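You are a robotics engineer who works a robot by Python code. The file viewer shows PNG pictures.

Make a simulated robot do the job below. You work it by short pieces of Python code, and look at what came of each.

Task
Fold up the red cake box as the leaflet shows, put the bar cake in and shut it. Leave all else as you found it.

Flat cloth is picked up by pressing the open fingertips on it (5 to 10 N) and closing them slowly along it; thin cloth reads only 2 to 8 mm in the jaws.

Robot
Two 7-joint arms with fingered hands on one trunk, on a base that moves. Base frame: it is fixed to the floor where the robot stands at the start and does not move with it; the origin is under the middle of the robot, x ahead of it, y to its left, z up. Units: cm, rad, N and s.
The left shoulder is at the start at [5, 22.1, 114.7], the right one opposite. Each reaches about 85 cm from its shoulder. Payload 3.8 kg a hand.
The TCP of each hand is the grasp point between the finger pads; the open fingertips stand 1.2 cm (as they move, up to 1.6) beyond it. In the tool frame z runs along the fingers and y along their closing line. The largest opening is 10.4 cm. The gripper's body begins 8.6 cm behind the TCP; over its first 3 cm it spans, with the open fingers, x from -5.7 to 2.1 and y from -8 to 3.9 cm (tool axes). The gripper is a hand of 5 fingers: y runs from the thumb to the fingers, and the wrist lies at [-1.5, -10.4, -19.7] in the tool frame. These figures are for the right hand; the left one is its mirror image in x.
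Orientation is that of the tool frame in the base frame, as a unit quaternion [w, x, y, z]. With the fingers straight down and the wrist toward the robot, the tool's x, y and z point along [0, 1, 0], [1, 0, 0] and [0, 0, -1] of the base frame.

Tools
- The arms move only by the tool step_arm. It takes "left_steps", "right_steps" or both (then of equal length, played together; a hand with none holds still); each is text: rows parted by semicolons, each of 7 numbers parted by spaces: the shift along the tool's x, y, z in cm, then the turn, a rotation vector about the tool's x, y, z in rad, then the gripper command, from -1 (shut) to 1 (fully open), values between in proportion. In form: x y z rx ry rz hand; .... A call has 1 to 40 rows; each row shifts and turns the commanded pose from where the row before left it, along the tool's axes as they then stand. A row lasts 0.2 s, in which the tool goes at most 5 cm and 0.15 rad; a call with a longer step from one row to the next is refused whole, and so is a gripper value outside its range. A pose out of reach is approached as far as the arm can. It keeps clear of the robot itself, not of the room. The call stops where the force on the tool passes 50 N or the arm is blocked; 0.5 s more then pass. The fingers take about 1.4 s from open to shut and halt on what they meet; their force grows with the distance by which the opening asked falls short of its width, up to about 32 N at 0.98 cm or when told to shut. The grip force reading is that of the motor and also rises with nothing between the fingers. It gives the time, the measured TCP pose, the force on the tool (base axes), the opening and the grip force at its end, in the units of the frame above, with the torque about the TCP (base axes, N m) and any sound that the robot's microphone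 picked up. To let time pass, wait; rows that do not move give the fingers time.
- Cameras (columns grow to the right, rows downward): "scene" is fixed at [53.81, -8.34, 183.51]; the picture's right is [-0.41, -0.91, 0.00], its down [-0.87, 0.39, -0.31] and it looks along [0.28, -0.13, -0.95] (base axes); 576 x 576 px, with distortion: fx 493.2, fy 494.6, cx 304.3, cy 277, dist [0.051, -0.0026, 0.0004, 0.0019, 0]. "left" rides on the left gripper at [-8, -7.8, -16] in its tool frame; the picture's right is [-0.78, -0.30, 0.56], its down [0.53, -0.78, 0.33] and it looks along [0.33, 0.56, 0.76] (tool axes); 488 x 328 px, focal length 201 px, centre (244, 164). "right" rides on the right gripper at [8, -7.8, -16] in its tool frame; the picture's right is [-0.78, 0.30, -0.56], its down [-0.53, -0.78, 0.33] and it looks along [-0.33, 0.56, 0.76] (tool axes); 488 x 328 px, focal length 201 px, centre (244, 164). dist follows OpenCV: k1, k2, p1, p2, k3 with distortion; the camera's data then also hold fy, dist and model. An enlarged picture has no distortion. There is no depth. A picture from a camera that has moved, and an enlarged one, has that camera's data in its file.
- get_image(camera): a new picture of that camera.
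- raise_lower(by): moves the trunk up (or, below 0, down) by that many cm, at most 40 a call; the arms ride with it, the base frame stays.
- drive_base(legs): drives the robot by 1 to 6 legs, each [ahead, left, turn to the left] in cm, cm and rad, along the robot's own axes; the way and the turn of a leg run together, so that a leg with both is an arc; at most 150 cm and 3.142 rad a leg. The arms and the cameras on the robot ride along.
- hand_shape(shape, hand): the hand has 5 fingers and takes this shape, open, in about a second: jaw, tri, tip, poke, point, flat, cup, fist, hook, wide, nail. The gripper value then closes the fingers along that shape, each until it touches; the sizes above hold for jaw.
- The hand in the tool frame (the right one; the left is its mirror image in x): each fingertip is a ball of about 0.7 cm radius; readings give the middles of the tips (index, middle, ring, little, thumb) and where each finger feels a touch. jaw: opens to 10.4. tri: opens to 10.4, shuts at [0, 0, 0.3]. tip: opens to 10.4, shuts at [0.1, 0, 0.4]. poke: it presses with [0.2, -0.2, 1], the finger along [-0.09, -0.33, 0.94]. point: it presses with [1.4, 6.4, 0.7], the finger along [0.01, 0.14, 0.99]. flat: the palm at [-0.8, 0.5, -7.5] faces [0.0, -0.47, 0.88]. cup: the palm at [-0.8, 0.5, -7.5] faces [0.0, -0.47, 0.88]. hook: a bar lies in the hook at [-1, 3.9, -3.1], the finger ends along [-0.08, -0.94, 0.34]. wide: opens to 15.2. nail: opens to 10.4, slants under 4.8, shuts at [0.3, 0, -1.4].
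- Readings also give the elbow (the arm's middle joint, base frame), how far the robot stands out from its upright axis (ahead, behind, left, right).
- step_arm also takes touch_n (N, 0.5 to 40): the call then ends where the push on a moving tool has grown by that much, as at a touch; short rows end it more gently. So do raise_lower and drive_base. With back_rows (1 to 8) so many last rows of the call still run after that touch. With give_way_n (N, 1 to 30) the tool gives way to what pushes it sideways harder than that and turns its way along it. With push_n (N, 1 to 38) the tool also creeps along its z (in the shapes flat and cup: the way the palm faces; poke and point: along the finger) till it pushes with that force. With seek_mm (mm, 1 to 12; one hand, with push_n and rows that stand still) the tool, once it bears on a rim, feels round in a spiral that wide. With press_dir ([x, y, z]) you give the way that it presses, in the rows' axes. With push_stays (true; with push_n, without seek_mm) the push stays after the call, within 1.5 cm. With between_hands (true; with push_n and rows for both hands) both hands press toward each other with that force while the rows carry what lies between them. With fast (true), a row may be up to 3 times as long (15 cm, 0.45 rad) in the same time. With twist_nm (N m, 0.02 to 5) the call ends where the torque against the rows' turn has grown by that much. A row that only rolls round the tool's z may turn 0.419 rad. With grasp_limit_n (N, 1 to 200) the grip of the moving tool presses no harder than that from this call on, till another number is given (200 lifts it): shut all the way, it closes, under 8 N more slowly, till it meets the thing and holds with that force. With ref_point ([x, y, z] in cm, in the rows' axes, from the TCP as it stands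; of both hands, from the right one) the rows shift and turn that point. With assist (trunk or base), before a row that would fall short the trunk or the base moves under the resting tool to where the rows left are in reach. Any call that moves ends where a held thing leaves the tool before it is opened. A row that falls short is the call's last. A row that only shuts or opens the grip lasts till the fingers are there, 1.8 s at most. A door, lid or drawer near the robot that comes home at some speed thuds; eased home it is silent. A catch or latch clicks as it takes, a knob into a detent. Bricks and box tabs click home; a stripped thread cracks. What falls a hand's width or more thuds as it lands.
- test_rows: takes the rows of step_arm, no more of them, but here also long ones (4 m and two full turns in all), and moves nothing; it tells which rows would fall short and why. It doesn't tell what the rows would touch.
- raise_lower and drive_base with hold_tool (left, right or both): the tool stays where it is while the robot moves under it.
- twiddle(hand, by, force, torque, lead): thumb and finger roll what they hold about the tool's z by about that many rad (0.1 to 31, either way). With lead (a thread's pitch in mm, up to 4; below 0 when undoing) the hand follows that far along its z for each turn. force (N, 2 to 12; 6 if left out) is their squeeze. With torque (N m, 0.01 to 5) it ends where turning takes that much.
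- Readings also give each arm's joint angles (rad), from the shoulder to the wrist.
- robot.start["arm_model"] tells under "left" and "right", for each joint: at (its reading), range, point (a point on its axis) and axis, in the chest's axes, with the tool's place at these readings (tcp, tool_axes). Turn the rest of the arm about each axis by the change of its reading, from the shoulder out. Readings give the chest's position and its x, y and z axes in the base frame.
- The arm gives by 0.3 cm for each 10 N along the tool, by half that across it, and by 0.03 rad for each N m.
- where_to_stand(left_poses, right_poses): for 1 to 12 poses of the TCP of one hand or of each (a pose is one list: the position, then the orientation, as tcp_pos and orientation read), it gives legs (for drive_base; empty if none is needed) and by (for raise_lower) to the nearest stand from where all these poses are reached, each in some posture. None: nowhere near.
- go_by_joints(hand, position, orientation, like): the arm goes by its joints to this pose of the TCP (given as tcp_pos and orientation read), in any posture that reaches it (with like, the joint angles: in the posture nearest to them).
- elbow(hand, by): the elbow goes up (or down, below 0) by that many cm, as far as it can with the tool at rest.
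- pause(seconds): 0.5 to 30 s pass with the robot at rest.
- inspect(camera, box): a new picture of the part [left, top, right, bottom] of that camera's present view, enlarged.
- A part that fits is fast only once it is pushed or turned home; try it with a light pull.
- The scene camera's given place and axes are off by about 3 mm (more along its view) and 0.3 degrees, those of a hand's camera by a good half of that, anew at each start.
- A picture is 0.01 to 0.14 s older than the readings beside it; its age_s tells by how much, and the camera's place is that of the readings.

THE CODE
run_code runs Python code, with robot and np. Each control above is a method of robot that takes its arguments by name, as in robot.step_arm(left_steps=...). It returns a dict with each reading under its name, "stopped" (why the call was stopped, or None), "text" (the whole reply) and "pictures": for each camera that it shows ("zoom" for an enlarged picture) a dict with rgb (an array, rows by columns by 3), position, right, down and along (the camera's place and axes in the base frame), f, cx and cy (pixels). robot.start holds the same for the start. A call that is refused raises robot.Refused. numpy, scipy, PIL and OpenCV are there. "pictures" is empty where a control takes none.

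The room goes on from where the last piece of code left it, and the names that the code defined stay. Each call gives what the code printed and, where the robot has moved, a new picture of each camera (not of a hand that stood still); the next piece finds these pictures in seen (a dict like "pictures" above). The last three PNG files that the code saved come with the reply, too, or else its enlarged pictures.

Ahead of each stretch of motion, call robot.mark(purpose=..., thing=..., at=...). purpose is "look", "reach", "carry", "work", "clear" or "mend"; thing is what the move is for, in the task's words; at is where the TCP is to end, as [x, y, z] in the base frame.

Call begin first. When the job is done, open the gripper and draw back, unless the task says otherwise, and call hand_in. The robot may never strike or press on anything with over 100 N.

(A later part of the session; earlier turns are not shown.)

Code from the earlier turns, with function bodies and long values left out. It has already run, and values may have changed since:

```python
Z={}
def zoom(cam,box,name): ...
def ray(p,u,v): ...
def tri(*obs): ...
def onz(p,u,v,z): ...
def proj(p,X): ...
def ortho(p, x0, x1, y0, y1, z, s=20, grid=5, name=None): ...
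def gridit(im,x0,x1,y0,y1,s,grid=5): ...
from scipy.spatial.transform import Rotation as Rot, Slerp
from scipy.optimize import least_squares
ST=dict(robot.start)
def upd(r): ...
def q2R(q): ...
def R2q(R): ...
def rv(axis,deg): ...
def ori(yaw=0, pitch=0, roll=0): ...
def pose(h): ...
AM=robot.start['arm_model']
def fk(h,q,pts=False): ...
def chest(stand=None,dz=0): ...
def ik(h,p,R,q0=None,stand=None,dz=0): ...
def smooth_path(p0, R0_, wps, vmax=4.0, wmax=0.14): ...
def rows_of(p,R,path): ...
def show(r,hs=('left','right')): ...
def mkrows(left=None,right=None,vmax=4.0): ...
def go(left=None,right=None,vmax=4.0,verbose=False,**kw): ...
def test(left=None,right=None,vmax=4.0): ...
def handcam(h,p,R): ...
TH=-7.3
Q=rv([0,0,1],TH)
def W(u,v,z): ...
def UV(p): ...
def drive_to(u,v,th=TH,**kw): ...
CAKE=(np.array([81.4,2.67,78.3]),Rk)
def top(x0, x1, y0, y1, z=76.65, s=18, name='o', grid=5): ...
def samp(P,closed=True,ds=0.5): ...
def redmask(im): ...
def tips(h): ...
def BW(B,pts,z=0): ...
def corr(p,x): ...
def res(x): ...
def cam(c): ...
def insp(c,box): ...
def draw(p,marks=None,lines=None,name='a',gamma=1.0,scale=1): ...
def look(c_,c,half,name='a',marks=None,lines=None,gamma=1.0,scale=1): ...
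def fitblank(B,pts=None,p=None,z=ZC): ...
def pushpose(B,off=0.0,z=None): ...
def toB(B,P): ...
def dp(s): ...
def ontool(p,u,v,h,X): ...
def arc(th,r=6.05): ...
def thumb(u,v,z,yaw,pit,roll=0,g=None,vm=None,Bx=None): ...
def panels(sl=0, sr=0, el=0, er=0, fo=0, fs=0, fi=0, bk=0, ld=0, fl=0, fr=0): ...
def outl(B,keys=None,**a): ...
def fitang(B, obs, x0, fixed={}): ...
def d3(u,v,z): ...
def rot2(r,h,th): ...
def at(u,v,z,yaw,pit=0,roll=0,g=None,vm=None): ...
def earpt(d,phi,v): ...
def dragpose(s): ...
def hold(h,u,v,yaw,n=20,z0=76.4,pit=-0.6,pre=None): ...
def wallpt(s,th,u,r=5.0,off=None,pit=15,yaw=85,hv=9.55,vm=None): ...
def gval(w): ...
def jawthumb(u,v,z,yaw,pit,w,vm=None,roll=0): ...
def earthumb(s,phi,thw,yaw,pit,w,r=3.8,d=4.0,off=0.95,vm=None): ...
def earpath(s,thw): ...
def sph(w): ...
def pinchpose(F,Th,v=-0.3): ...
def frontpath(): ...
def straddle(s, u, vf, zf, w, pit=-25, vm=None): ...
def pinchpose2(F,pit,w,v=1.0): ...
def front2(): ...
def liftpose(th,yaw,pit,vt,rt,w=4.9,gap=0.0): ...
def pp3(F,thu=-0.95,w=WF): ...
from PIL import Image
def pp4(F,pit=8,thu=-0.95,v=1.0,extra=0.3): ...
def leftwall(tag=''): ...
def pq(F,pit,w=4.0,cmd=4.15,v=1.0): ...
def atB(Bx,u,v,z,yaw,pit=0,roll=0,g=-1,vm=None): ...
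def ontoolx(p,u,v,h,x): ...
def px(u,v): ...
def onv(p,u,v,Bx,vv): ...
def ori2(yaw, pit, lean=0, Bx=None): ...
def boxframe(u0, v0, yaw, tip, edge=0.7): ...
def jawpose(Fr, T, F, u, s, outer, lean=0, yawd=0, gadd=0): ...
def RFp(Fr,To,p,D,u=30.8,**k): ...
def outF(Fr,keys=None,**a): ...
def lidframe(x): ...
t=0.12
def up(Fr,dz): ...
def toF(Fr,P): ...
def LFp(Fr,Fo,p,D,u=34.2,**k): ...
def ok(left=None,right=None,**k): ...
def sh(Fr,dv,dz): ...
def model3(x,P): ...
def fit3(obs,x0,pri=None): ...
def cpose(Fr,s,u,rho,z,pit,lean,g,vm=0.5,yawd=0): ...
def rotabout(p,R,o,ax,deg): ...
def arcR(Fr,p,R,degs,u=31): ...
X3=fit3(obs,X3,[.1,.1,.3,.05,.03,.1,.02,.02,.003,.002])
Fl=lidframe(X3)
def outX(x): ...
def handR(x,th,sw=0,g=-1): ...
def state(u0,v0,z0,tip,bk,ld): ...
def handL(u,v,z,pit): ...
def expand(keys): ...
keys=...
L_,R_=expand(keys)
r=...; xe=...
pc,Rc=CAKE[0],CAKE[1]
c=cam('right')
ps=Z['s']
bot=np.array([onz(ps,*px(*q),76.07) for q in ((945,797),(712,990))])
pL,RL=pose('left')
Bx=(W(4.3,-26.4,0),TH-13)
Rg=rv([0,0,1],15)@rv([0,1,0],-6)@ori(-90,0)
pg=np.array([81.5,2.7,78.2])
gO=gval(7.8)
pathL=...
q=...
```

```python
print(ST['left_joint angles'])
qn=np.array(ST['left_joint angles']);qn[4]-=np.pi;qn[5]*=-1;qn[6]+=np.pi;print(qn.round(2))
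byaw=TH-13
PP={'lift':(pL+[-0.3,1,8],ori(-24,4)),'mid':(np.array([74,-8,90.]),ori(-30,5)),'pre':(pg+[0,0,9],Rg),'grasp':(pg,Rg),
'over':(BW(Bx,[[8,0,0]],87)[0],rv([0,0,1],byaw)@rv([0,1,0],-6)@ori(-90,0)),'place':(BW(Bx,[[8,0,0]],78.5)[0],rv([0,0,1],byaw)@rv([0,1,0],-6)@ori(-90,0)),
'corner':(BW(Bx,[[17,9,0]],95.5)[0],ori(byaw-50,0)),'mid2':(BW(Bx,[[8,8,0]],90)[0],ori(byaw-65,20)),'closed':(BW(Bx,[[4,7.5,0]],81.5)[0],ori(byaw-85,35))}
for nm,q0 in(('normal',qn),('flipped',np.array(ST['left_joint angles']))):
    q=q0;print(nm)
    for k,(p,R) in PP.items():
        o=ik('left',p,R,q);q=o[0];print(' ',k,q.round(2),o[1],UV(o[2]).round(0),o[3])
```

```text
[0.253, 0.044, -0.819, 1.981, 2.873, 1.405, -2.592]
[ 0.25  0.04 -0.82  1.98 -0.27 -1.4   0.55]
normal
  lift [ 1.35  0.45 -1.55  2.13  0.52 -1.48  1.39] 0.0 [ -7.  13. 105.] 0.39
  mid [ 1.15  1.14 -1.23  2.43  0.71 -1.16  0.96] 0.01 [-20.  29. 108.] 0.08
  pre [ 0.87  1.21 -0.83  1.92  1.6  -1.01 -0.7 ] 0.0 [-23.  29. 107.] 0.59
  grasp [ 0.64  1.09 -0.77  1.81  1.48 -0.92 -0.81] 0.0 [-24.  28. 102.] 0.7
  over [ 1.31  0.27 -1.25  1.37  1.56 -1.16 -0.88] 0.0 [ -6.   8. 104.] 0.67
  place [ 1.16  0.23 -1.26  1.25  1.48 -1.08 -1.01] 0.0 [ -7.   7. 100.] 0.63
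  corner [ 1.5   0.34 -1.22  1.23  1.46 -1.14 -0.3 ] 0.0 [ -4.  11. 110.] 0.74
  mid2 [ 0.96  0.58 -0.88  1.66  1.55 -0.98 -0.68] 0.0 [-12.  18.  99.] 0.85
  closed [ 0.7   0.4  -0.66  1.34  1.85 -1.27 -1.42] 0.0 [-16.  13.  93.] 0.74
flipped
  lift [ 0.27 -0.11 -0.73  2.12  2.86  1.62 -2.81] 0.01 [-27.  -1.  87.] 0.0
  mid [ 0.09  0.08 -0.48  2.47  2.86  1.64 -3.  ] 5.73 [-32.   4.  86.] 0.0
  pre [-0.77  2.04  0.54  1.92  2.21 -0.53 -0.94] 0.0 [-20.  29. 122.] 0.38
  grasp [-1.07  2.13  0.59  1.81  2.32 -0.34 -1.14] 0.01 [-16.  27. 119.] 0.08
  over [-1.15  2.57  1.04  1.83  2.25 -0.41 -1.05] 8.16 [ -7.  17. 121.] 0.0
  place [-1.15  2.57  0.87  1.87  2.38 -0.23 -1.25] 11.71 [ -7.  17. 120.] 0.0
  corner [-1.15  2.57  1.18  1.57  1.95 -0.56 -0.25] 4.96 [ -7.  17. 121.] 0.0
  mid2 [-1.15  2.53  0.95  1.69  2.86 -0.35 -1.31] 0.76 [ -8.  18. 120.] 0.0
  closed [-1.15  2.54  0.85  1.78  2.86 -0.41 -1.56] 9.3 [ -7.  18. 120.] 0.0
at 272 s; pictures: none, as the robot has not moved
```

```python
def fkw(h,q):
    c,A=chest(None,0);a,b,P=fk(h,q,True);return A@a+c,A@b,(A@np.array(P).T).T+c
q1=ik('left',*PP['pre'],np.array([0.87,1.21,-0.83,1.92,1.6,-1.0,-0.7]))[0]
pR,RR=pose('right');qr=np.array(ST['right_joint angles']);_,_,PRj=fkw('right',qr)
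print('right wrist',UV(PRj[5]).round(0),'elbow',UV(PRj[3]).round(0),'lid top corners',[UV(model3(xe,[39.35,s*9.2,0])).round(0) for s in(1,-1)],UV(model3(xe,[36.6,14.36,0])).round(0))
for nm,(p,R) in {'lift':(pL+[-0.3,1,8],ori(-20,5)),'lift2':(pL+[0,9,9],ori(-10,8))}.items():
    o=ik('left',p,R,np.array(ST['left_joint angles']));q0=o[0];print(nm,o[0].round(2),o[1],o[3])
    for f in np.linspace(0,1,9):
        a,b,P=fkw('left',q0*(1-f)+q1*f);print('  ',round(f,2),'tcp',UV(a).round(0),'cam',UV(a+b@[-8,-7.8,-16]).round(0),'wrist',UV(P[5]).round(0),'elb',UV(P[3]).round(0))
```

```text
right wrist [ -1. -49. 102.] elbow [-28. -68. 104.] lid top corners [array([ 23., -21.,  98.]), array([ 19., -39.,  98.])] [ 20. -16.  96.]
lift [ 0.32 -0.05 -0.79  2.12  2.85  1.65 -2.67] 0.01 0.01
   0.0 tcp [  4. -24.  87.] cam [ -7. -30. 102.] wrist [ -8. -20. 106.] elb [-25.  -0.  87.]
   0.12 tcp [ 12. -22.  91.] cam [ -3. -28. 102.] wrist [ -6. -18. 103.] elb [-24.   4.  87.]
   0.25 tcp [ 17. -20.  96.] cam [ -1. -25. 102.] wrist [ -4. -15. 101.] elb [-22.   9.  88.]
   0.38 tcp [ 19. -20. 101.] cam [ -0. -22. 101.] wrist [ -2. -12. 100.] elb [-21.  13.  90.]
   0.5 tcp [ 18. -21. 103.] cam [ -1. -18. 100.] wrist [  1.  -7. 100.] elb [-20.  17.  93.]
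   0.62 tcp [ 16. -21. 101.] cam [ -2. -12.  99.] wrist [  3.  -3. 100.] elb [-20.  21.  96.]
   0.75 tcp [ 14. -17.  96.] cam [-2. -5. 98.] wrist [  4.   3. 102.] elb [-20.  25.  99.]
   0.88 tcp [12. -8. 90.] cam [ -2.   2. 100.] wrist [  5.   8. 104.] elb [-21.  27. 103.]
   1.0 tcp [10.  4. 87.] cam [ -2.   8. 102.] wrist [  6.  13. 107.] elb [-23.  30. 107.]
lift2 [ 0.18  0.05 -0.68  2.33  2.76  1.66 -2.65] 0.01 0.1
   0.0 tcp [  3. -16.  88.] cam [ -7. -24. 103.] wrist [-10. -14. 106.] elb [-29.   3.  86.]
   0.12 tcp [ 11. -15.  93.] cam [ -4. -23. 103.] wrist [ -8. -13. 104.] elb [-27.   7.  86.]
   0.25 tcp [ 16. -15.  99.] cam [ -2. -22. 103.] wrist [ -6. -12. 102.] elb [-25.  11.  88.]
   0.38 tcp [ 17. -17. 103.] cam [ -2. -20. 103.] wrist [ -4.  -9. 101.] elb [-23.  15.  90.]
   0.5 tcp [ 16. -19. 105.] cam [ -3. -16. 101.] wrist [ -1.  -6. 101.] elb [-22.  19.  92.]
   0.62 tcp [ 14. -20. 102.] cam [ -3. -11.  99.] wrist [  1.  -2. 101.] elb [-21.  22.  96.]
   0.75 tcp [ 13. -17.  96.] cam [-3. -5. 98.] wrist [  3.   3. 102.] elb [-21.  25.  99.]
   0.88 tcp [12. -8. 90.] cam [ -2.   2. 100.] wrist [  5.   8. 104.] elb [-22.  28. 103.]
   1.0 tcp [10.  4. 87.] cam [ -2.   8. 102.] wrist [  6.  13. 107.] elb [-23.  30. 107.]
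at 272 s; pictures: none, as the robot has not moved
```

```python
def ik2(h,p,R,q0,q2):
    c,A=chest(None,0);pl_=A.T@(p-c);Rl=A.T@R;rg=np.array(AM[h]['range'])
    def f(q):
        a,b=fk(h,q);return np.r_[a-pl_,20*Rot.from_matrix(b@Rl.T).as_rotvec(),2*(q[1]-q2)]
    s=least_squares(f,np.clip(q0,rg[:,0]+.01,rg[:,1]-.01),bounds=(rg[:,0],rg[:,1]));return s.x,np.linalg.norm(s.fun[:6]).round(2)
obst=np.vstack([samp(o,True,1.0) for o in outX(xe)])
HP=np.array([[0,6,0.5],[0,-6,0.3],[4.3,5.7,-1.9],[0,5,-5],[5,4,-7],[-2,3,-8],[0,-6,-8],[-8,-7.8,-16],[0,0,0]])
res_=[]
for endz in (9,):
  pe,Re=pg+[0,0,endz],Rg
  q1,e=ik2('left',pe,Re,np.array([0.7,0.8,-0.7,1.92,1.7,-1.2,-0.7]),0.8);print(q1.round(2),e,UV(fkw('left',q1)[2][3]).round(0))
  for v in (-10,-4,2):
    for u in (4,9):
      for yaw in (-15,0,15):
        for pit in (10,30):
          p=W(u,v,89);R=ori(yaw,pit);o=ik('left',p,R,np.array(ST['left_joint angles']));q0=o[0]
          if o[1]>0.05 or o[3]<0.05 or q0[5]<0: continue
          dmin=99;Ln=0;pp=p;zmin=200
          for f in np.linspace(0,1,17):
            a,b,P=fkw('left',q0*(1-f)+q1*f);H=a+HP@b.T
            dmin=min(dmin,np.linalg.norm(H[:,None]-obst[None],axis=2).min());Ln+=np.linalg.norm(a-pp);pp=a;zmin=min(zmin,H[:,2].min())
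          res_.append((round(dmin,1),u,v,yaw,pit,round(Ln+np.linalg.norm(p-pL),1),round(zmin,1),q0.round(2).tolist()))
for r_ in sorted(res_,reverse=True)[:25]: print(r_)
```

```text
[ 0.45  0.8  -0.19  1.92  1.28 -1.42 -0.75] 0.0 [-24.  24.  96.]
(np.float64(7.3), 9, -4, 0, 30, np.float64(75.7), np.float64(85.7), [0.08, 0.53, -0.52, 2.41, 2.7, 1.26, -2.26])
(np.float64(7.2), 9, 2, 15, 10, np.float64(101.7), np.float64(86.7), [0.17, 0.11, -0.21, 2.33, 2.8, 1.65, -2.65])
(np.float64(6.6), 9, 2, 15, 30, np.float64(85.3), np.float64(85.7), [-0.02, 0.35, -0.38, 2.4, 2.53, 1.32, -2.3])
(np.float64(6.5), 4, -10, 0, 10, np.float64(83.7), np.float64(86.7), [0.12, 0.09, -0.55, 2.41, 2.71, 1.67, -2.64])
(np.float64(6.3), 9, -10, 0, 30, np.float64(70.4), np.float64(85.7), [0.13, 0.31, -0.67, 2.33, 2.53, 1.32, -2.32])
(np.float64(6.2), 9, -10, 0, 10, np.float64(85.1), np.float64(86.7), [0.26, 0.06, -0.49, 2.26, 2.79, 1.64, -2.64])
(np.float64(6.2), 4, -4, 15, 10, np.float64(91.9), np.float64(86.7), [0.07, 0.04, -0.45, 2.44, 2.57, 1.71, -2.58])
(np.float64(6.2), 4, -10, 0, 30, np.float64(68.9), np.float64(85.7), [-0.01, 0.35, -0.72, 2.45, 2.4, 1.33, -2.31])
(np.float64(6.1), 9, -4, 15, 10, np.float64(92.9), np.float64(86.7), [0.22, 0.03, -0.39, 2.28, 2.64, 1.69, -2.58])
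(np.float64(6.1), 4, -4, 15, 30, np.float64(77.2), np.float64(85.7), [-0.11, 0.23, -0.6, 2.45, 2.24, 1.38, -2.28])
(np.float64(5.9), 9, -4, 15, 30, np.float64(78.4), np.float64(85.7), [0.05, 0.2, -0.55, 2.32, 2.35, 1.39, -2.3])
(np.float64(5.3), 4, -10, 15, 10, np.float64(83.3), np.float64(86.7), [0.12, -0.06, -0.62, 2.33, 2.41, 1.74, -2.51])
(np.float64(5.0), 9, -10, 15, 10, np.float64(84.6), np.float64(86.7), [0.27, -0.06, -0.55, 2.18, 2.52, 1.73, -2.49])
(np.float64(5.0), 4, -10, 15, 30, np.float64(70.2), np.float64(85.7), [-0.04, 0.09, -0.77, 2.33, 2.08, 1.45, -2.27])
(np.float64(4.3), 9, -10, 15, 30, np.float64(71.2), np.float64(85.7), [0.13, 0.08, -0.7, 2.21, 2.21, 1.45, -2.27])
at 272 s; pictures: none, as the robot has not moved
```

```python
starts=[]
for v in (-8,-3,2):
  for u in (8,12):
    for yaw in (-10,0,10):
      for pit in (25,40):
        p=W(u,v,91);R=ori(yaw,pit);o=ik('left',p,R,np.array(ST['left_joint angles']))
        if o[1]<0.05 and o[3]>0.08 and o[0][5]>0: starts.append((p,R,o[0],(u,v,yaw,pit)))
ends=[]
for (du,dv,dz) in ((0,0,9),(0,3,11),(2,5,13)):
  for yaw,pit,le_ in ((-75,0,6),(-60,0,15),(-45,15,10),(-30,20,0),(-60,-10,25)):
    for q2 in (0.45,0.8):
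      p=pg+Q@[du,dv,dz];R=rv([0,0,1],15)@rv([0,1,0],-le_)@ori(yaw-15,pit)
      q,e=ik2('left',p,R,np.array([0.5,q2,-0.4,1.92,1.2,-1.3,-0.5]),q2)
      if e<0.05 and q[5]<0: ends.append((p,R,q,(du,dv,dz,yaw,pit,le_,q2)))
print(len(starts),len(ends))
res_=[]
for i,(p,R,q0,k0) in enumerate(starts):
  for j,(pe,Re,q1,k1) in enumerate(ends):
    dmin=99;Ln=0;pp=p;umax=-9
    for f in np.linspace(0,1,11):
        a,b,P=fkw('left',q0*(1-f)+q1*f);H=a+HP@b.T
        dmin=min(dmin,np.linalg.norm(H[:,None]-obst[None,::2],axis=2).min());Ln+=np.linalg.norm(a-pp);pp=a;umax=max(umax,UV(a)[0])
    res_.append((round(float(dmin),1),round(float(Ln+np.linalg.norm(p-pL)+np.linalg.norm(pe-pg)),0),round(float(umax)),k0,k1,i,j))
res_.sort(reverse=True)
for r_ in res_[:8]: print(r_)
print()
for r_ in sorted([r for r in res_ if r[0]>=10],key=lambda r:r[1])[:10]: print(r_)
```

```text
17 30
(15.1, 92.0, 16, (12, 2, 10, 40), (2, 5, 13, -30, 20, 0, 0.45), 16, 26)
(15.0, 91.0, 17, (12, 2, 10, 40), (2, 5, 13, -45, 15, 10, 0.45), 16, 24)
(14.8, 91.0, 16, (12, 2, 0, 40), (2, 5, 13, -45, 15, 10, 0.45), 15, 24)
(14.7, 93.0, 16, (12, 2, 0, 40), (2, 5, 13, -30, 20, 0, 0.45), 15, 26)
(14.5, 84.0, 17, (12, 2, 10, 40), (2, 5, 13, -45, 15, 10, 0.8), 16, 25)
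(14.4, 97.0, 18, (12, -3, 10, 25), (2, 5, 13, -30, 20, 0, 0.45), 12, 26)
(14.4, 96.0, 19, (12, -3, 10, 25), (2, 5, 13, -45, 15, 10, 0.45), 12, 24)
(14.4, 94.0, 18, (12, -3, 10, 25), (0, 3, 11, -30, 20, 0, 0.45), 12, 16)

(11.4, 69.0, 14, (8, -8, 10, 40), (0, 3, 11, -45, 15, 10, 0.8), 3, 15)
(11.5, 70.0, 13, (8, -8, 0, 40), (0, 3, 11, -45, 15, 10, 0.8), 1, 15)
(10.4, 70.0, 17, (12, -8, 10, 40), (0, 3, 11, -45, 15, 10, 0.8), 8, 15)
(12.1, 72.0, 15, (8, -8, 10, 40), (2, 5, 13, -45, 15, 10, 0.8), 3, 25)
(11.3, 72.0, 13, (8, -8, 10, 40), (0, 3, 11, -30, 20, 0, 0.8), 3, 17)
(11.6, 73.0, 14, (8, -8, 0, 40), (2, 5, 13, -45, 15, 10, 0.8), 1, 25)
(10.4, 73.0, 18, (12, -8, 10, 40), (2, 5, 13, -45, 15, 10, 0.8), 8, 25)
(12.1, 74.0, 14, (8, -3, 10, 40), (0, 3, 11, -45, 15, 10, 0.8), 9, 15)
(11.3, 74.0, 12, (8, -8, 0, 40), (0, 3, 11, -30, 20, 0, 0.8), 1, 17)
(10.4, 74.0, 16, (12, -8, 10, 40), (0, 3, 11, -30, 20, 0, 0.8), 8, 17)
at 272 s; pictures: none, as the robot has not moved
```

```python
S_=starts[1];E_=ends[15];print(S_[3],E_[3],UV(fkw('left',S_[2])[2][3]).round(0))
pL,RL=pose('left')
pathL=[(pL+[0,0,0.02],RL,gval(3.0),0.01),(pL+[0,0,3],RL,gval(3.2),3),(pL+[-0.3,0.8,7.5],ori(-18,9),gval(4.5),4.6),(W(5,-18,90),ori(-10,22),gO,4.5),(S_[0],S_[1],gO,4.5)]
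if ok(left=pathL):
    robot.mark(purpose="clear",thing="box front wall",at=S_[0].round(1).tolist())
    r=go(left=pathL);print(r['left_joint angles'],r['right_ft_force'],r['right_torque'])
    look('scene',model3(xe,[14,0,0])+[0,0,6],19,'s',gamma=0.8,scale=2,lines=outX(xe))
```

```text
(8, -8, 0, 40) (0, 3, 11, -45, 15, 10, 0.8) [-33.  14.  88.]
every row is in reach
left fingertips at the last pose, as now bent (base frame): [[78.8, -9.5, 91.5], [78.8, -7.7, 91.5], [78.7, -6.0, 91.6], [77.8, -4.4, 92.6], [77.2, -8.9, 90.5]]
stopped: None t 275.1 []
  left [77.51, -8.88, 90.87] [0.242, 0.664, 0.664, 0.245] F [0.7, -0.1, -0.6] gap 8.03 gf 0.1 elb [40.1, 18.64, 87.79]
[0.042, 0.454, -0.688, 2.407, 2.34, 1.201, -2.164] [-0.1, -0.4, 0.1] [0.14, 0.02, 0.03]
at 275 s; pictures: scene, left, s.png
```

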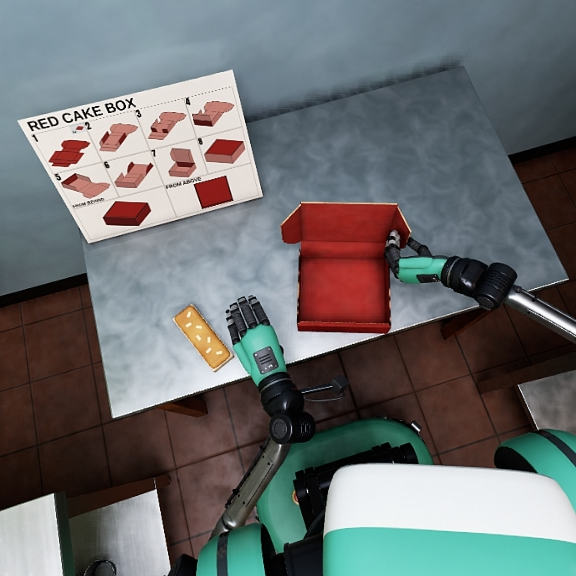

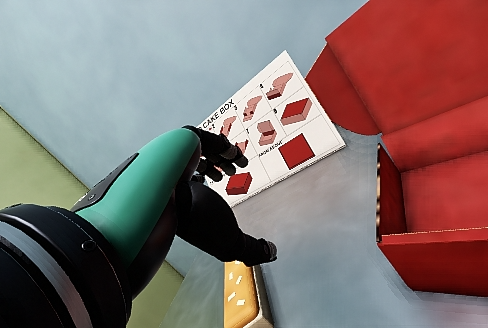

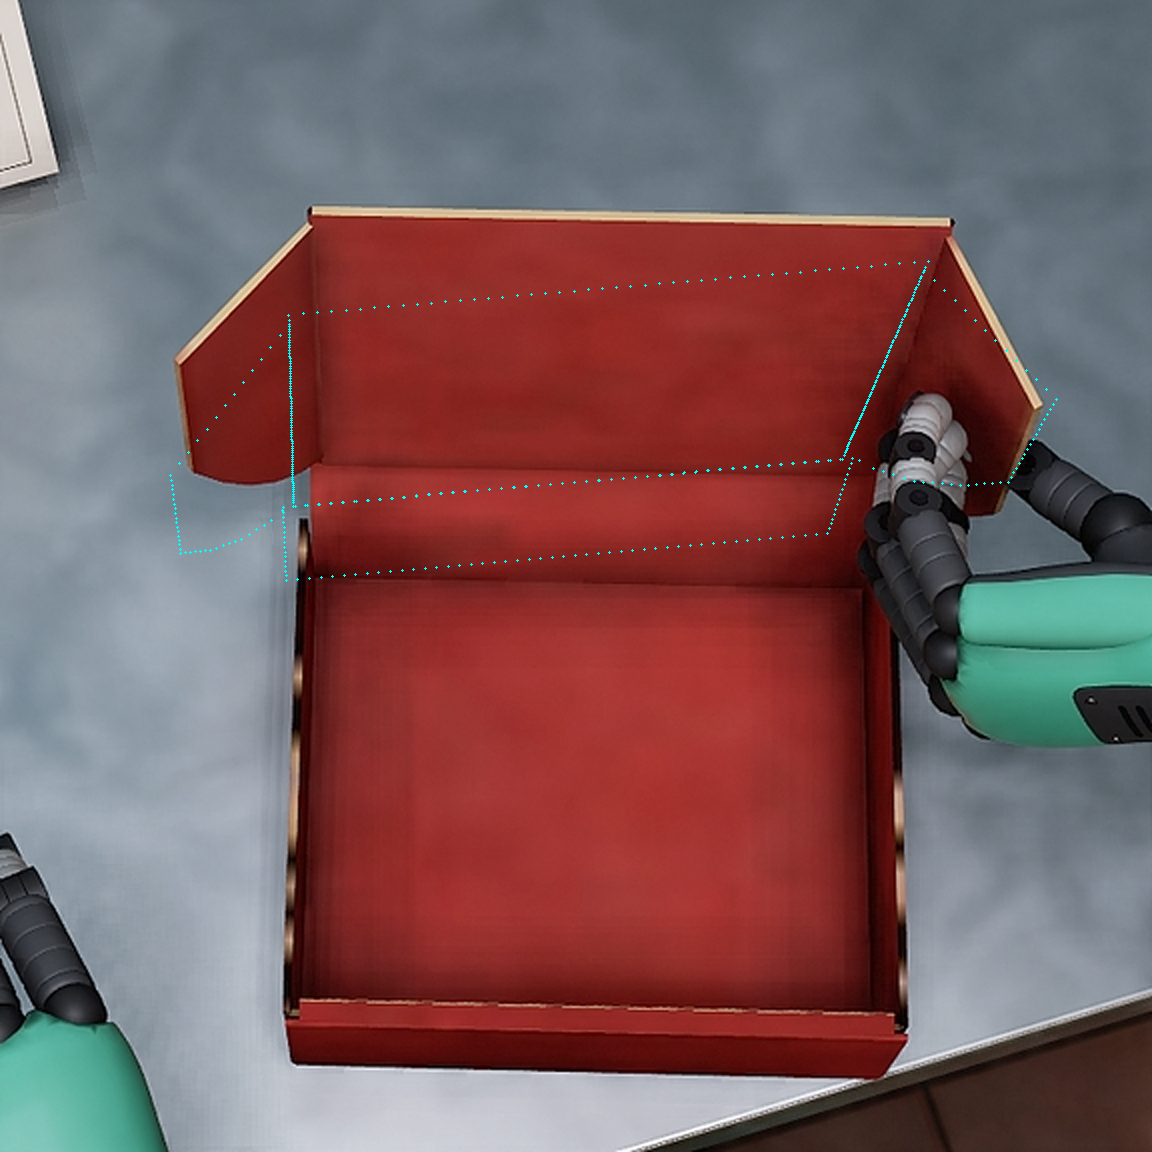

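```python
ps=Z['s']
obs=[(ps,(310,212),(39.35,9.2,0),1),(ps,(952,223),(39.35,-9.2,0),1),(ps,(179,361),(36.62,14.36,0),1),(ps,(189,470),(29.65,14.36,0),1),(ps,(1038,406),(36.62,-14.36,0),1),(ps,(312,466),(23.23,9.55,t),1),(ps,(303,520),(16.9,9.55,6.05),1),(ps,(286,1020),(-0.1,9.7,6.15),1),(ps,(907,1038),(-0.1,-9.7,6.15),1),(ps,(292,1063),(-0.15,9.7,0),1),(ps,(884,1076),(-0.15,-9.7,0),1),(ps,(862,590),(17.0,-9.4,t),1)]
X4=fit3(obs,[4,-25,76.2,-17.5,0,0,68,15,43,60],[.02,.02,3,.02,1,1,.003,.003,.003,.003])
obst=np.vstack([samp(o,True,1.0) for o in outX(X4)])
q0=np.array(ST['left_joint angles'])
print(min(np.linalg.norm(((lambda a,b,P:a+HP@b.T)(*fkw('left',q0*(1-f)+E_[2]*f)))[:,None]-obst[None],axis=2).min() for f in np.linspace(0,1,15)))
robot.mark(purpose="reach",thing="bar cake",at=E_[0].round(1).tolist())
r=upd(robot.go_by_joints(hand='left',position=E_[0].tolist(),orientation=list(map(float,R2q(E_[1]))),like=E_[2].tolist()));show(r);print(r['left_joint angles'])
```

```text
[ 3.590e+00 -2.508e+01  7.621e+01 -1.787e+01  3.000e-02 -1.600e-01
  7.201e+01  1.371e+01  4.083e+01  5.856e+01] res [ 0.19  0.05  0.05  0.04  0.07 -0.03  0.07 -0.1  -0.   -0.01 -0.11  0.05
  0.15  0.04  0.15  0.07 -0.01 -0.13  0.04  0.05 -0.26 -0.01 -0.34  0.01]
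14.24571293165557
stopped: None t 278.2 []
  left [81.89, 5.71, 89.05] [0.131, 0.911, 0.366, 0.135] F [-0.1, 0.8, 0.7] gap 8.03 gf 0.0 elb [40.45, 29.42, 95.32]
  right [81.74, -42.09, 89.98] [0.556, -0.113, 0.809, -0.153] F [-0.4, 0.1, 0.5] gap 0.08 gf 16.2 elb [34.83, -63.71, 103.96]
[-0.077, 0.826, 0.192, 2.196, 1.124, -0.923, -0.422]
at 278 s; pictures: scene, left
```

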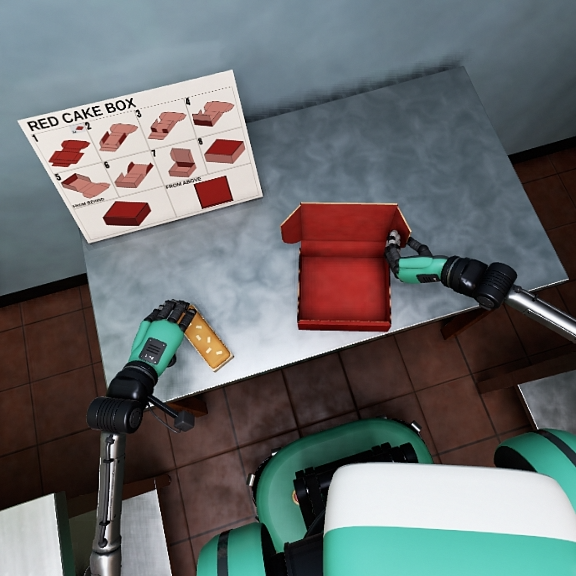

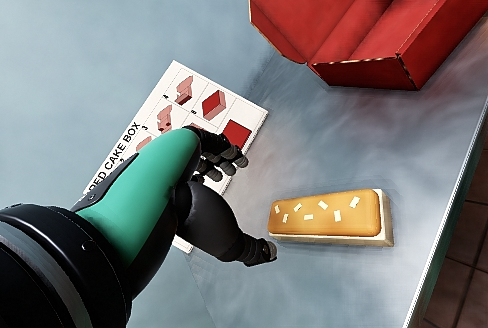

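```python
cy=16.2;cc=np.array([82.2,3.0,0]);ax_=rv([0,0,1],cy)@[1,0,0]
def cakeori(yaw): return rv([0,0,1],yaw)@rv([0,1,0],-6)@ori(-90,0)
Rg=cakeori(cy);pg=cc-0.55*ax_+[0,0,78.0]
Bx=(W(X4[0],X4[1],0),TH+X4[3])
pathL=[(pg+[0,0.4,5.5],Rg,gO,3.0),(pg+[0,0,2],Rg,gO,2.0),(pg,Rg,gO,1.0)]
Rp=cakeori(Bx[1])
carry=[(pg+[0,0,3],Rg,-1,1.5),(pg+[-1,-2,8.3],cakeori(cy-6),-1,3.0),(BW(Bx,[[4.2,13,0]],86.8)[0],cakeori(Bx[1]+10),-1,3.5),(BW(Bx,[[5.8,3.5,0]],86.5)[0],Rp,-1,3.0),(BW(Bx,[[8.35,1.2,0]],85.8)[0],Rp,-1,1.5)]
if ok(left=pathL+carry+[(BW(Bx,[[8.35,1.2,0]],78.3)[0],Rp,-1)]):
    robot.mark(purpose="reach",thing="bar cake",at=pg.round(1).tolist())
    r=go(left=pathL)
    r=upd(robot.step_arm(left_steps='0 0 0 0 0 0 -1',grasp_limit_n=8));show(r,['left']);print(r.get('left_touch'),r['left_fingertips'])
    if 4.3<r['left_finger_gap']<5.6:
        robot.mark(purpose="carry",thing="bar cake, into the box",at=carry[-1][0].round(1).tolist())
        r=go(left=carry);print(r.get('left_touch'))
        look('scene',model3(X4,[9,0,0])+[0,0,6],17,'s',gamma=0.8,scale=2)
        look('left',pose('left')[0]-[0,0,3],11,'l',gamma=0.7,scale=2)
        c=cam('right');Z['r']=c;Image.fromarray(c['rgb']).resize((976,656)).save('r.png')
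```

```text
every row is in reach
left fingertips at the last pose, as now bent (base frame): [[77.0, -31.8, 78.0], [78.5, -32.5, 78.2], [80.0, -33.2, 78.8], [81.2, -33.6, 80.2], [81.4, -23.6, 78.2]]
stopped: None t 280.6 []
  left [81.85, 2.85, 78.07] [-0.009, 0.988, 0.142, 0.052] F [-0.2, -0.3, 0.3] gap 8.03 gf 0.0 elb [48.9, 27.58, 95.64]
stopped: None t 282.5 []
  left [81.84, 2.88, 78.09] [-0.009, 0.988, 0.142, 0.052] F [-0.1, 0.0, -0.4] gap 5.03 gf 7.8 elb [48.9, 27.58, 95.64]
[[-0.61, 2.41, 0.38], None, [2.77, 2.3, 0.13], None, [0.01, -3.1, 0.36]] [[-0.62, 2.97, 0.42], [1.13, 3.04, 0.35], [2.81, 2.84, 0.06], [4.16, 4.25, -1.19], [0.01, -3.65, 0.37]]
stopped: None t 286.3 []
  left [79.22, -27.91, 86.14] [0.011, 0.974, -0.22, 0.053] F [0.3, -0.3, -2.2] gap 4.82 gf 7.5 elb [62.92, 6.1, 97.89]
[[-0.59, 2.33, 0.38], [1.08, 2.24, 0.46], [2.76, 2.29, 0.0], None, [0.16, -3.18, 0.36]]
at 286 s; pictures: scene, left, s.png, l.png, r.png
```

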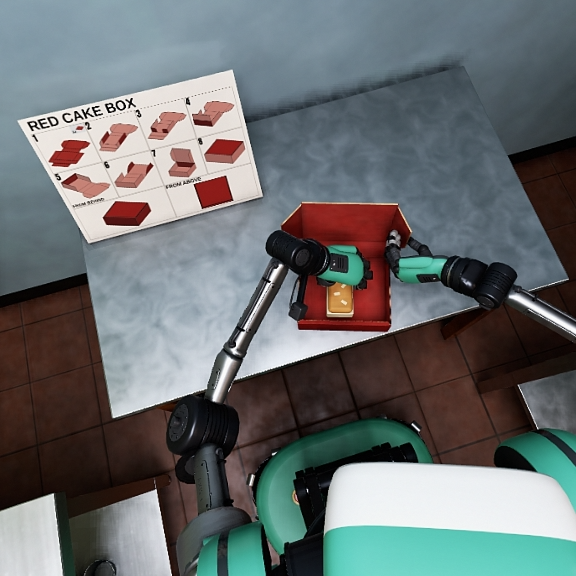

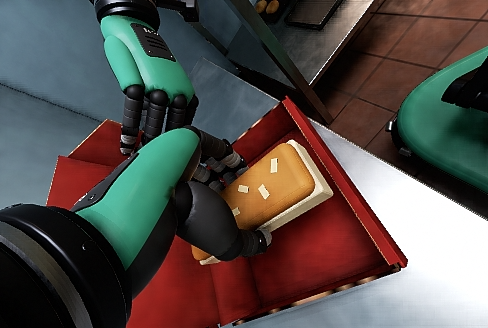

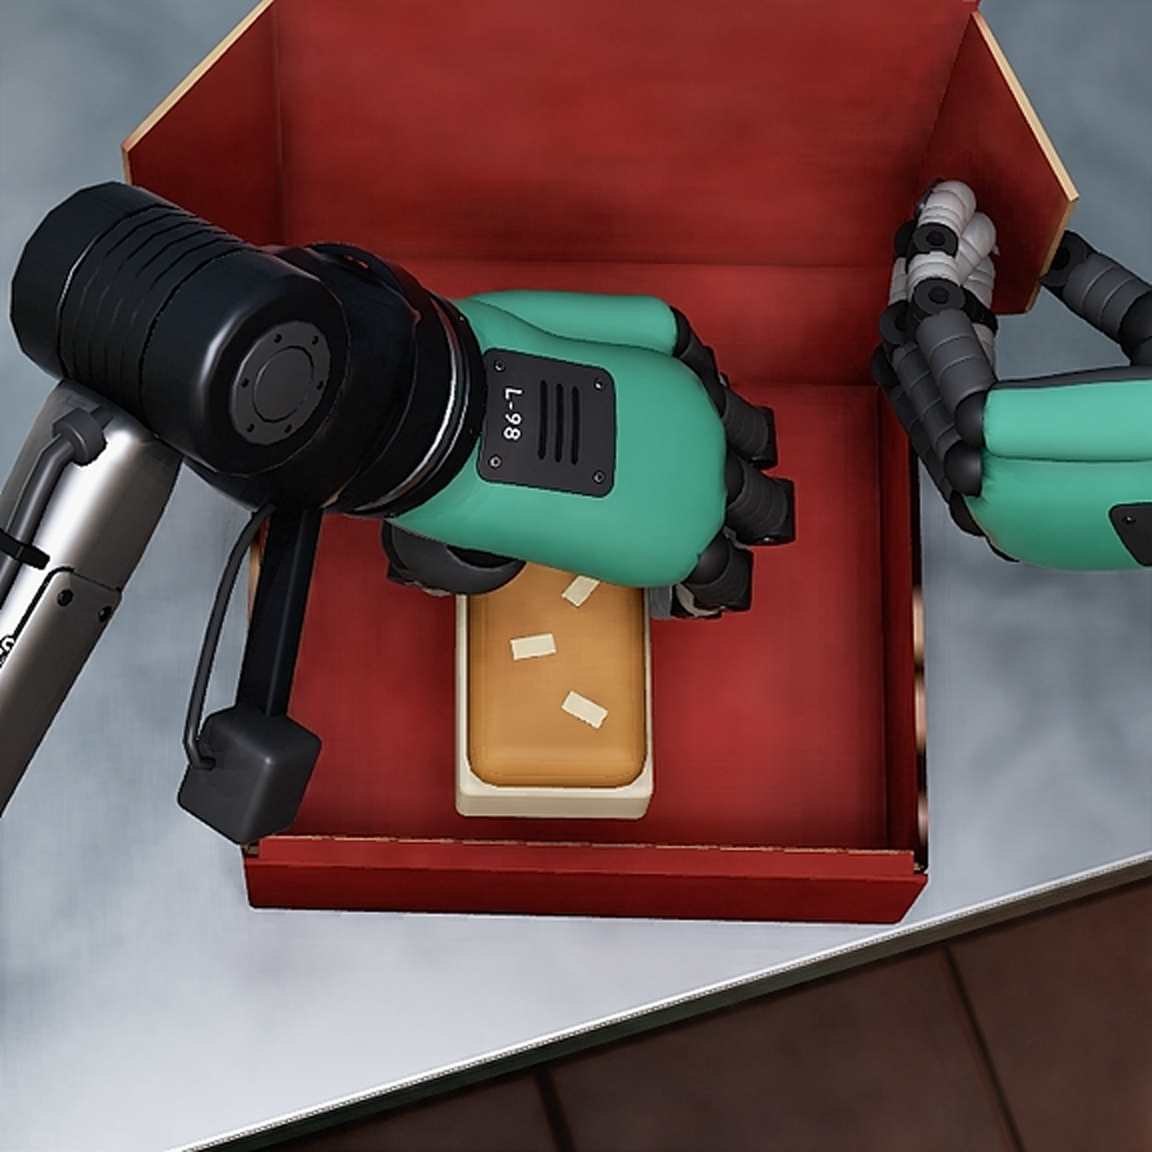

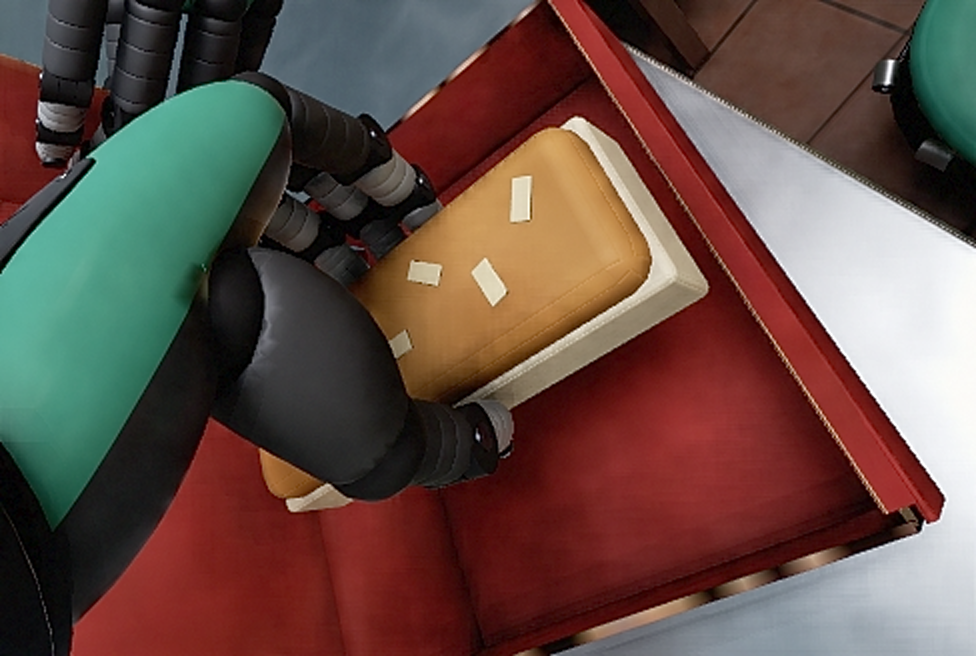

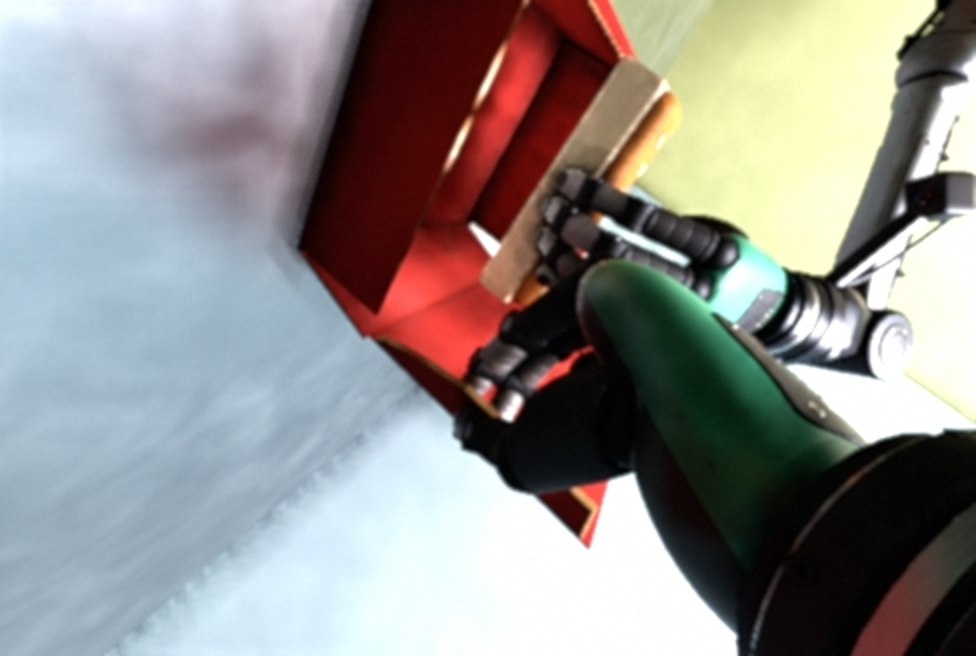

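```python
ps,pl=Z['s'],Z['l']
for nm,a,b in (('cake near-left bottom',(460,815),(708,289)),('cake near-left rim',(457,785),(677,281)),('cake near-right rim',(651,790),(578,118)),('inner crease left',(260,838),(886,514)),('outer top left',(245,857),(942,505))):
    X=tri((ps,*px(*a)),(pl,*px(*b)));print(nm,X[1],toB(Bx,X[0]).round(2))
print([toB(Bx,onz(ps,*px(*q),82.4)).round(2) for q in ((260,838),(912,851))],[toB(Bx,onz(ps,*px(*q),76.3)).round(2) for q in ((878,386),(600,378))])
print(toB(Bx,pose('left')[0]).round(2))
```

```text
cake near-left bottom [np.float64(0.02), np.float64(0.02)] [[ 1.38  3.69 83.99]]
cake near-left rim [np.float64(0.07), np.float64(0.07)] [[ 1.53  3.9  86.46]]
cake near-right rim [np.float64(0.06), np.float64(0.06)] [[ 1.55 -1.49 86.29]]
inner crease left [np.float64(0.06), np.float64(0.06)] [[ 1.1   9.42 81.88]]
outer top left [np.float64(0.1), np.float64(0.1)] [[-0.22  9.63 84.99]]
[array([[ 0.96,  9.36, 82.4 ]]), array([[ 0.95, -9.35, 82.4 ]])] [array([[17.47, -9.83, 76.3 ]]), array([[17.56, -1.01, 76.3 ]])]
[[ 8.29  1.04 86.14]]
at 286 s; pictures: none, as the robot has not moved
```

```python
pL,RL=pose('left');sft=rv([0,0,1],Bx[1])@[0.2,0,0]
pd=np.r_[pL[:2],78.0]+sft
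robot.mark(purpose="carry",thing="bar cake, set it on the box floor",at=(pd+[0,0,0.35]).round(1).tolist())
r=go(left=[(np.r_[pd[:2],83.6],RL,-1,1.3),(np.r_[pd[:2],79.3],RL,-1,1.5)])
print(r['left_ft_force'])
if r['left_ft_force'][2]<0.5 and not r['stopped']:
    r=go(left=[(np.r_[pose('left')[0][:2],77.9],RL,-1,0.3)],touch_n=3.5);print(r.get('left_touch'))
look('left',pose('left')[0]-[0,0,1],11,'l',gamma=0.6,scale=2)
look('scene',model3(X4,[9,0,0])+[0,0,6],17,'s',gamma=0.8,scale=2)
```

```text
stopped: None t 288.1 []
  left [79.29, -28.13, 79.11] [0.011, 0.974, -0.22, 0.053] F [-1.1, -0.1, -2.4] gap 4.82 gf 8.1 elb [61.23, 6.01, 95.86]
[-1.1, -0.1, -2.4]
stopped: stopped in row 5 (left hand): the force on the tool changed by as much as was asked; the commanded pose now lies on the row's line, as far along as the tool got t 289.7 []
  left [79.36, -27.93, 78.5] [0.011, 0.974, -0.219, 0.053] F [-0.2, 0.3, -1.3] gap 4.87 gf 7.9 elb [61.08, 5.77, 95.75]
[[-0.59, 2.27, 0.39], [1.07, 2.28, 0.28], [2.83, 2.33, 0.01], None, [0.03, -3.04, 0.29]]
at 290 s; pictures: scene, left, l.png, s.png
```

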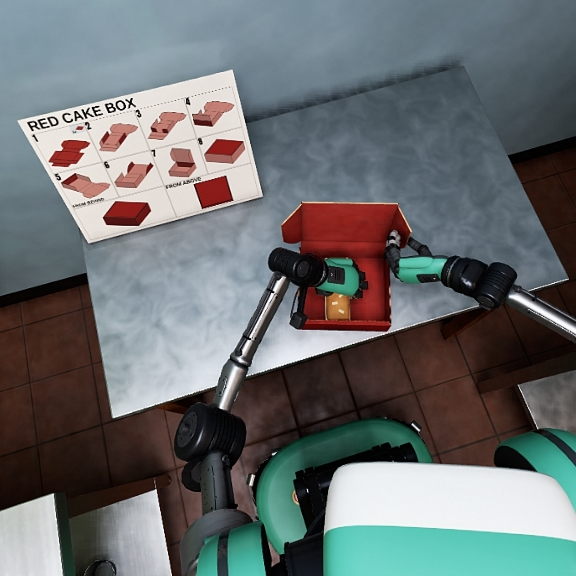

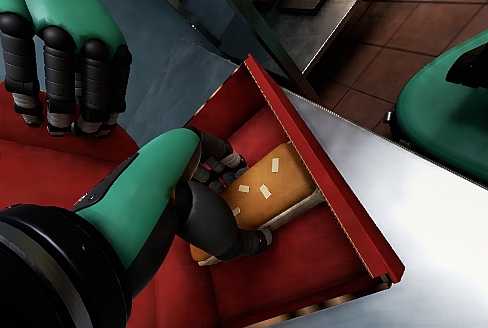

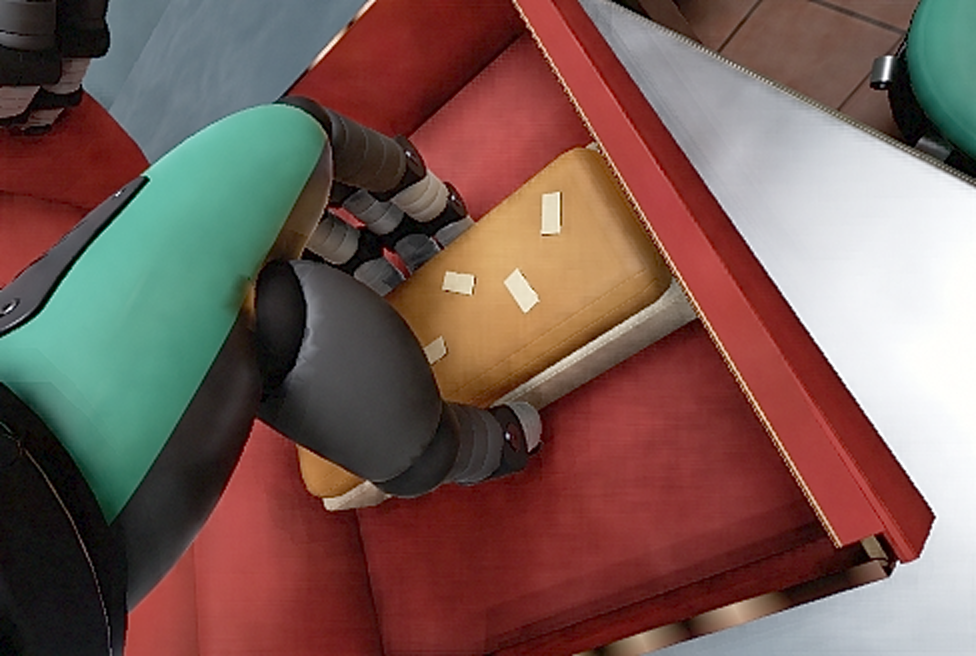

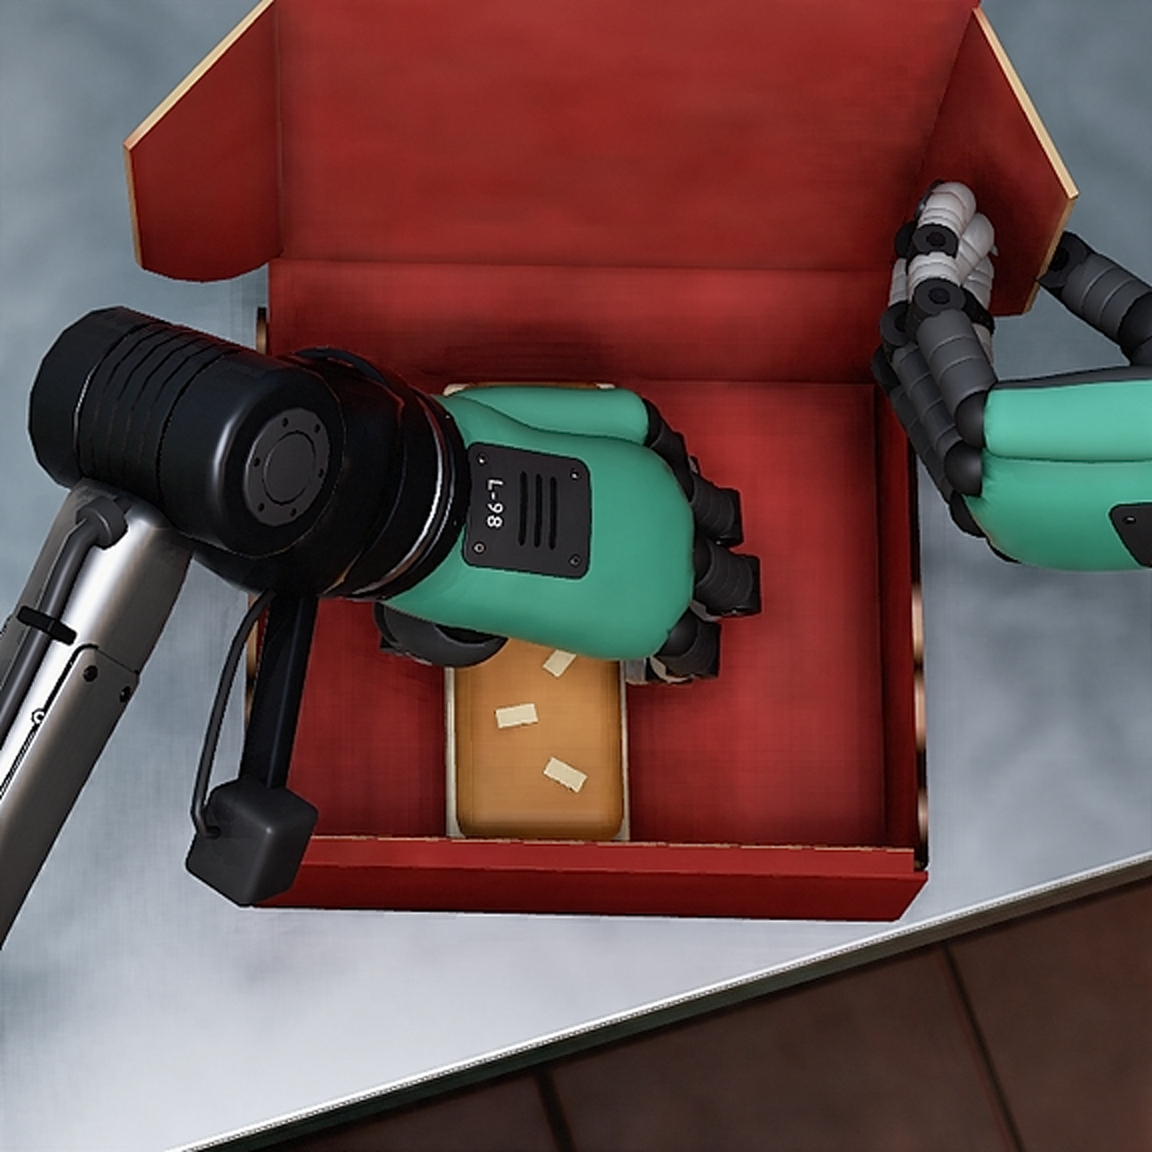

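```python
WG=4.1
def corner(x,s,T,F,sT=13.2,sF=13.4,w=WG,lean=0):
    # hand on side s (+1 left). T,F=(rho,n) of thumb and index centres; n>0 behind/over the lid. The thumb lands exactly.
    o,Rb=lidframe(x)
    T3=o+Rb@[23.23+sT,s*(9.2+T[0]),-T[1]];F3=o+Rb@[23.23+sF,s*(9.2+F[0]),-F[1]]
    tT=np.array([0,-w/2-0.8,0.35]);tF=np.array([-0.6*s,w/2+0.7,0.4])
    d=(F3-T3)/np.linalg.norm(F3-T3);dt=(tF-tT)/np.linalg.norm(tF-tT)
    mk=lambda a:ori(a[0],a[1])@rv([0,1,0],lean*s)
    a=least_squares(lambda a:mk(a)@dt-d,[np.degrees(np.arctan2(d[1],d[0])),np.degrees(np.arcsin(d[2]))]).x
    R=mk(a);return (T3-R@tT,R,gval(w))
X5=X4.copy();X5[0]+=0.3
pL,RL=pose('left')
preL=corner(X5,1,(3.9,-0.3),(-1.3,1.8),18.6,18.8)
print(toB(Bx,preL[0]).round(1),np.degrees(np.arctan2(preL[1][1,1],preL[1][0,1]))-Bx[1])
pathL=[(pL+[0,0,-0.1],RL,gval(7.0),0.04),(pL+[0,0,4],RL,gval(7.0),2.5),(BW(Bx,[[8.3,2.5,0]],89)[0],RL,gval(6),4),(BW(Bx,[[11,6.5,0]],98.5)[0],ori(Bx[1]-80,0),gval(WG),4.5),(BW(Bx,[[15.5,9.5,0]],101.8)[0],preL[1],gval(WG),3.5),preL+(2.5,)]
if ok(left=pathL):
    robot.mark(purpose="clear",thing="bar cake",at=pathL[2][0].round(1).tolist())
    r=go(left=pathL[:2])
    robot.mark(purpose="reach",thing="lid's left corner",at=preL[0].round(1).tolist())
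    r=go(left=pathL[2:])
    look('scene',model3(X4,[13,0,0])+[0,0,8],18,'s',gamma=0.8,scale=2,lines=outX(X5))
    look('left',model3(X5,[33,8,0]),12,'l',gamma=0.6,scale=2,lines=outX(X5))
```

```text
[[ 21.7  10.8 100.9]] -61.80714534777594
every row is in reach
left fingertips at the last pose, as now bent (base frame): [[95.1, -27.6, 100.6], [96.8, -27.6, 100.7], [98.5, -27.4, 101.0], [99.9, -28.8, 102.2], [95.3, -21.2, 100.5]]
stopped: None t 292.0 []
  left [79.32, -28.03, 82.54] [0.011, 0.974, -0.219, 0.053] F [-0.1, -0.3, -0.3] gap 7.13 gf 0.0 elb [62.21, 6.51, 96.36]
stopped: None t 294.7 []
  left [95.36, -24.63, 100.77] [0.012, 1.0, 0.025, -0.004] F [-0.4, 0.4, -0.5] gap 4.08 gf 0.1 elb [67.27, 0.88, 113.43]
at 295 s; pictures: scene, left, s.png, l.png
```

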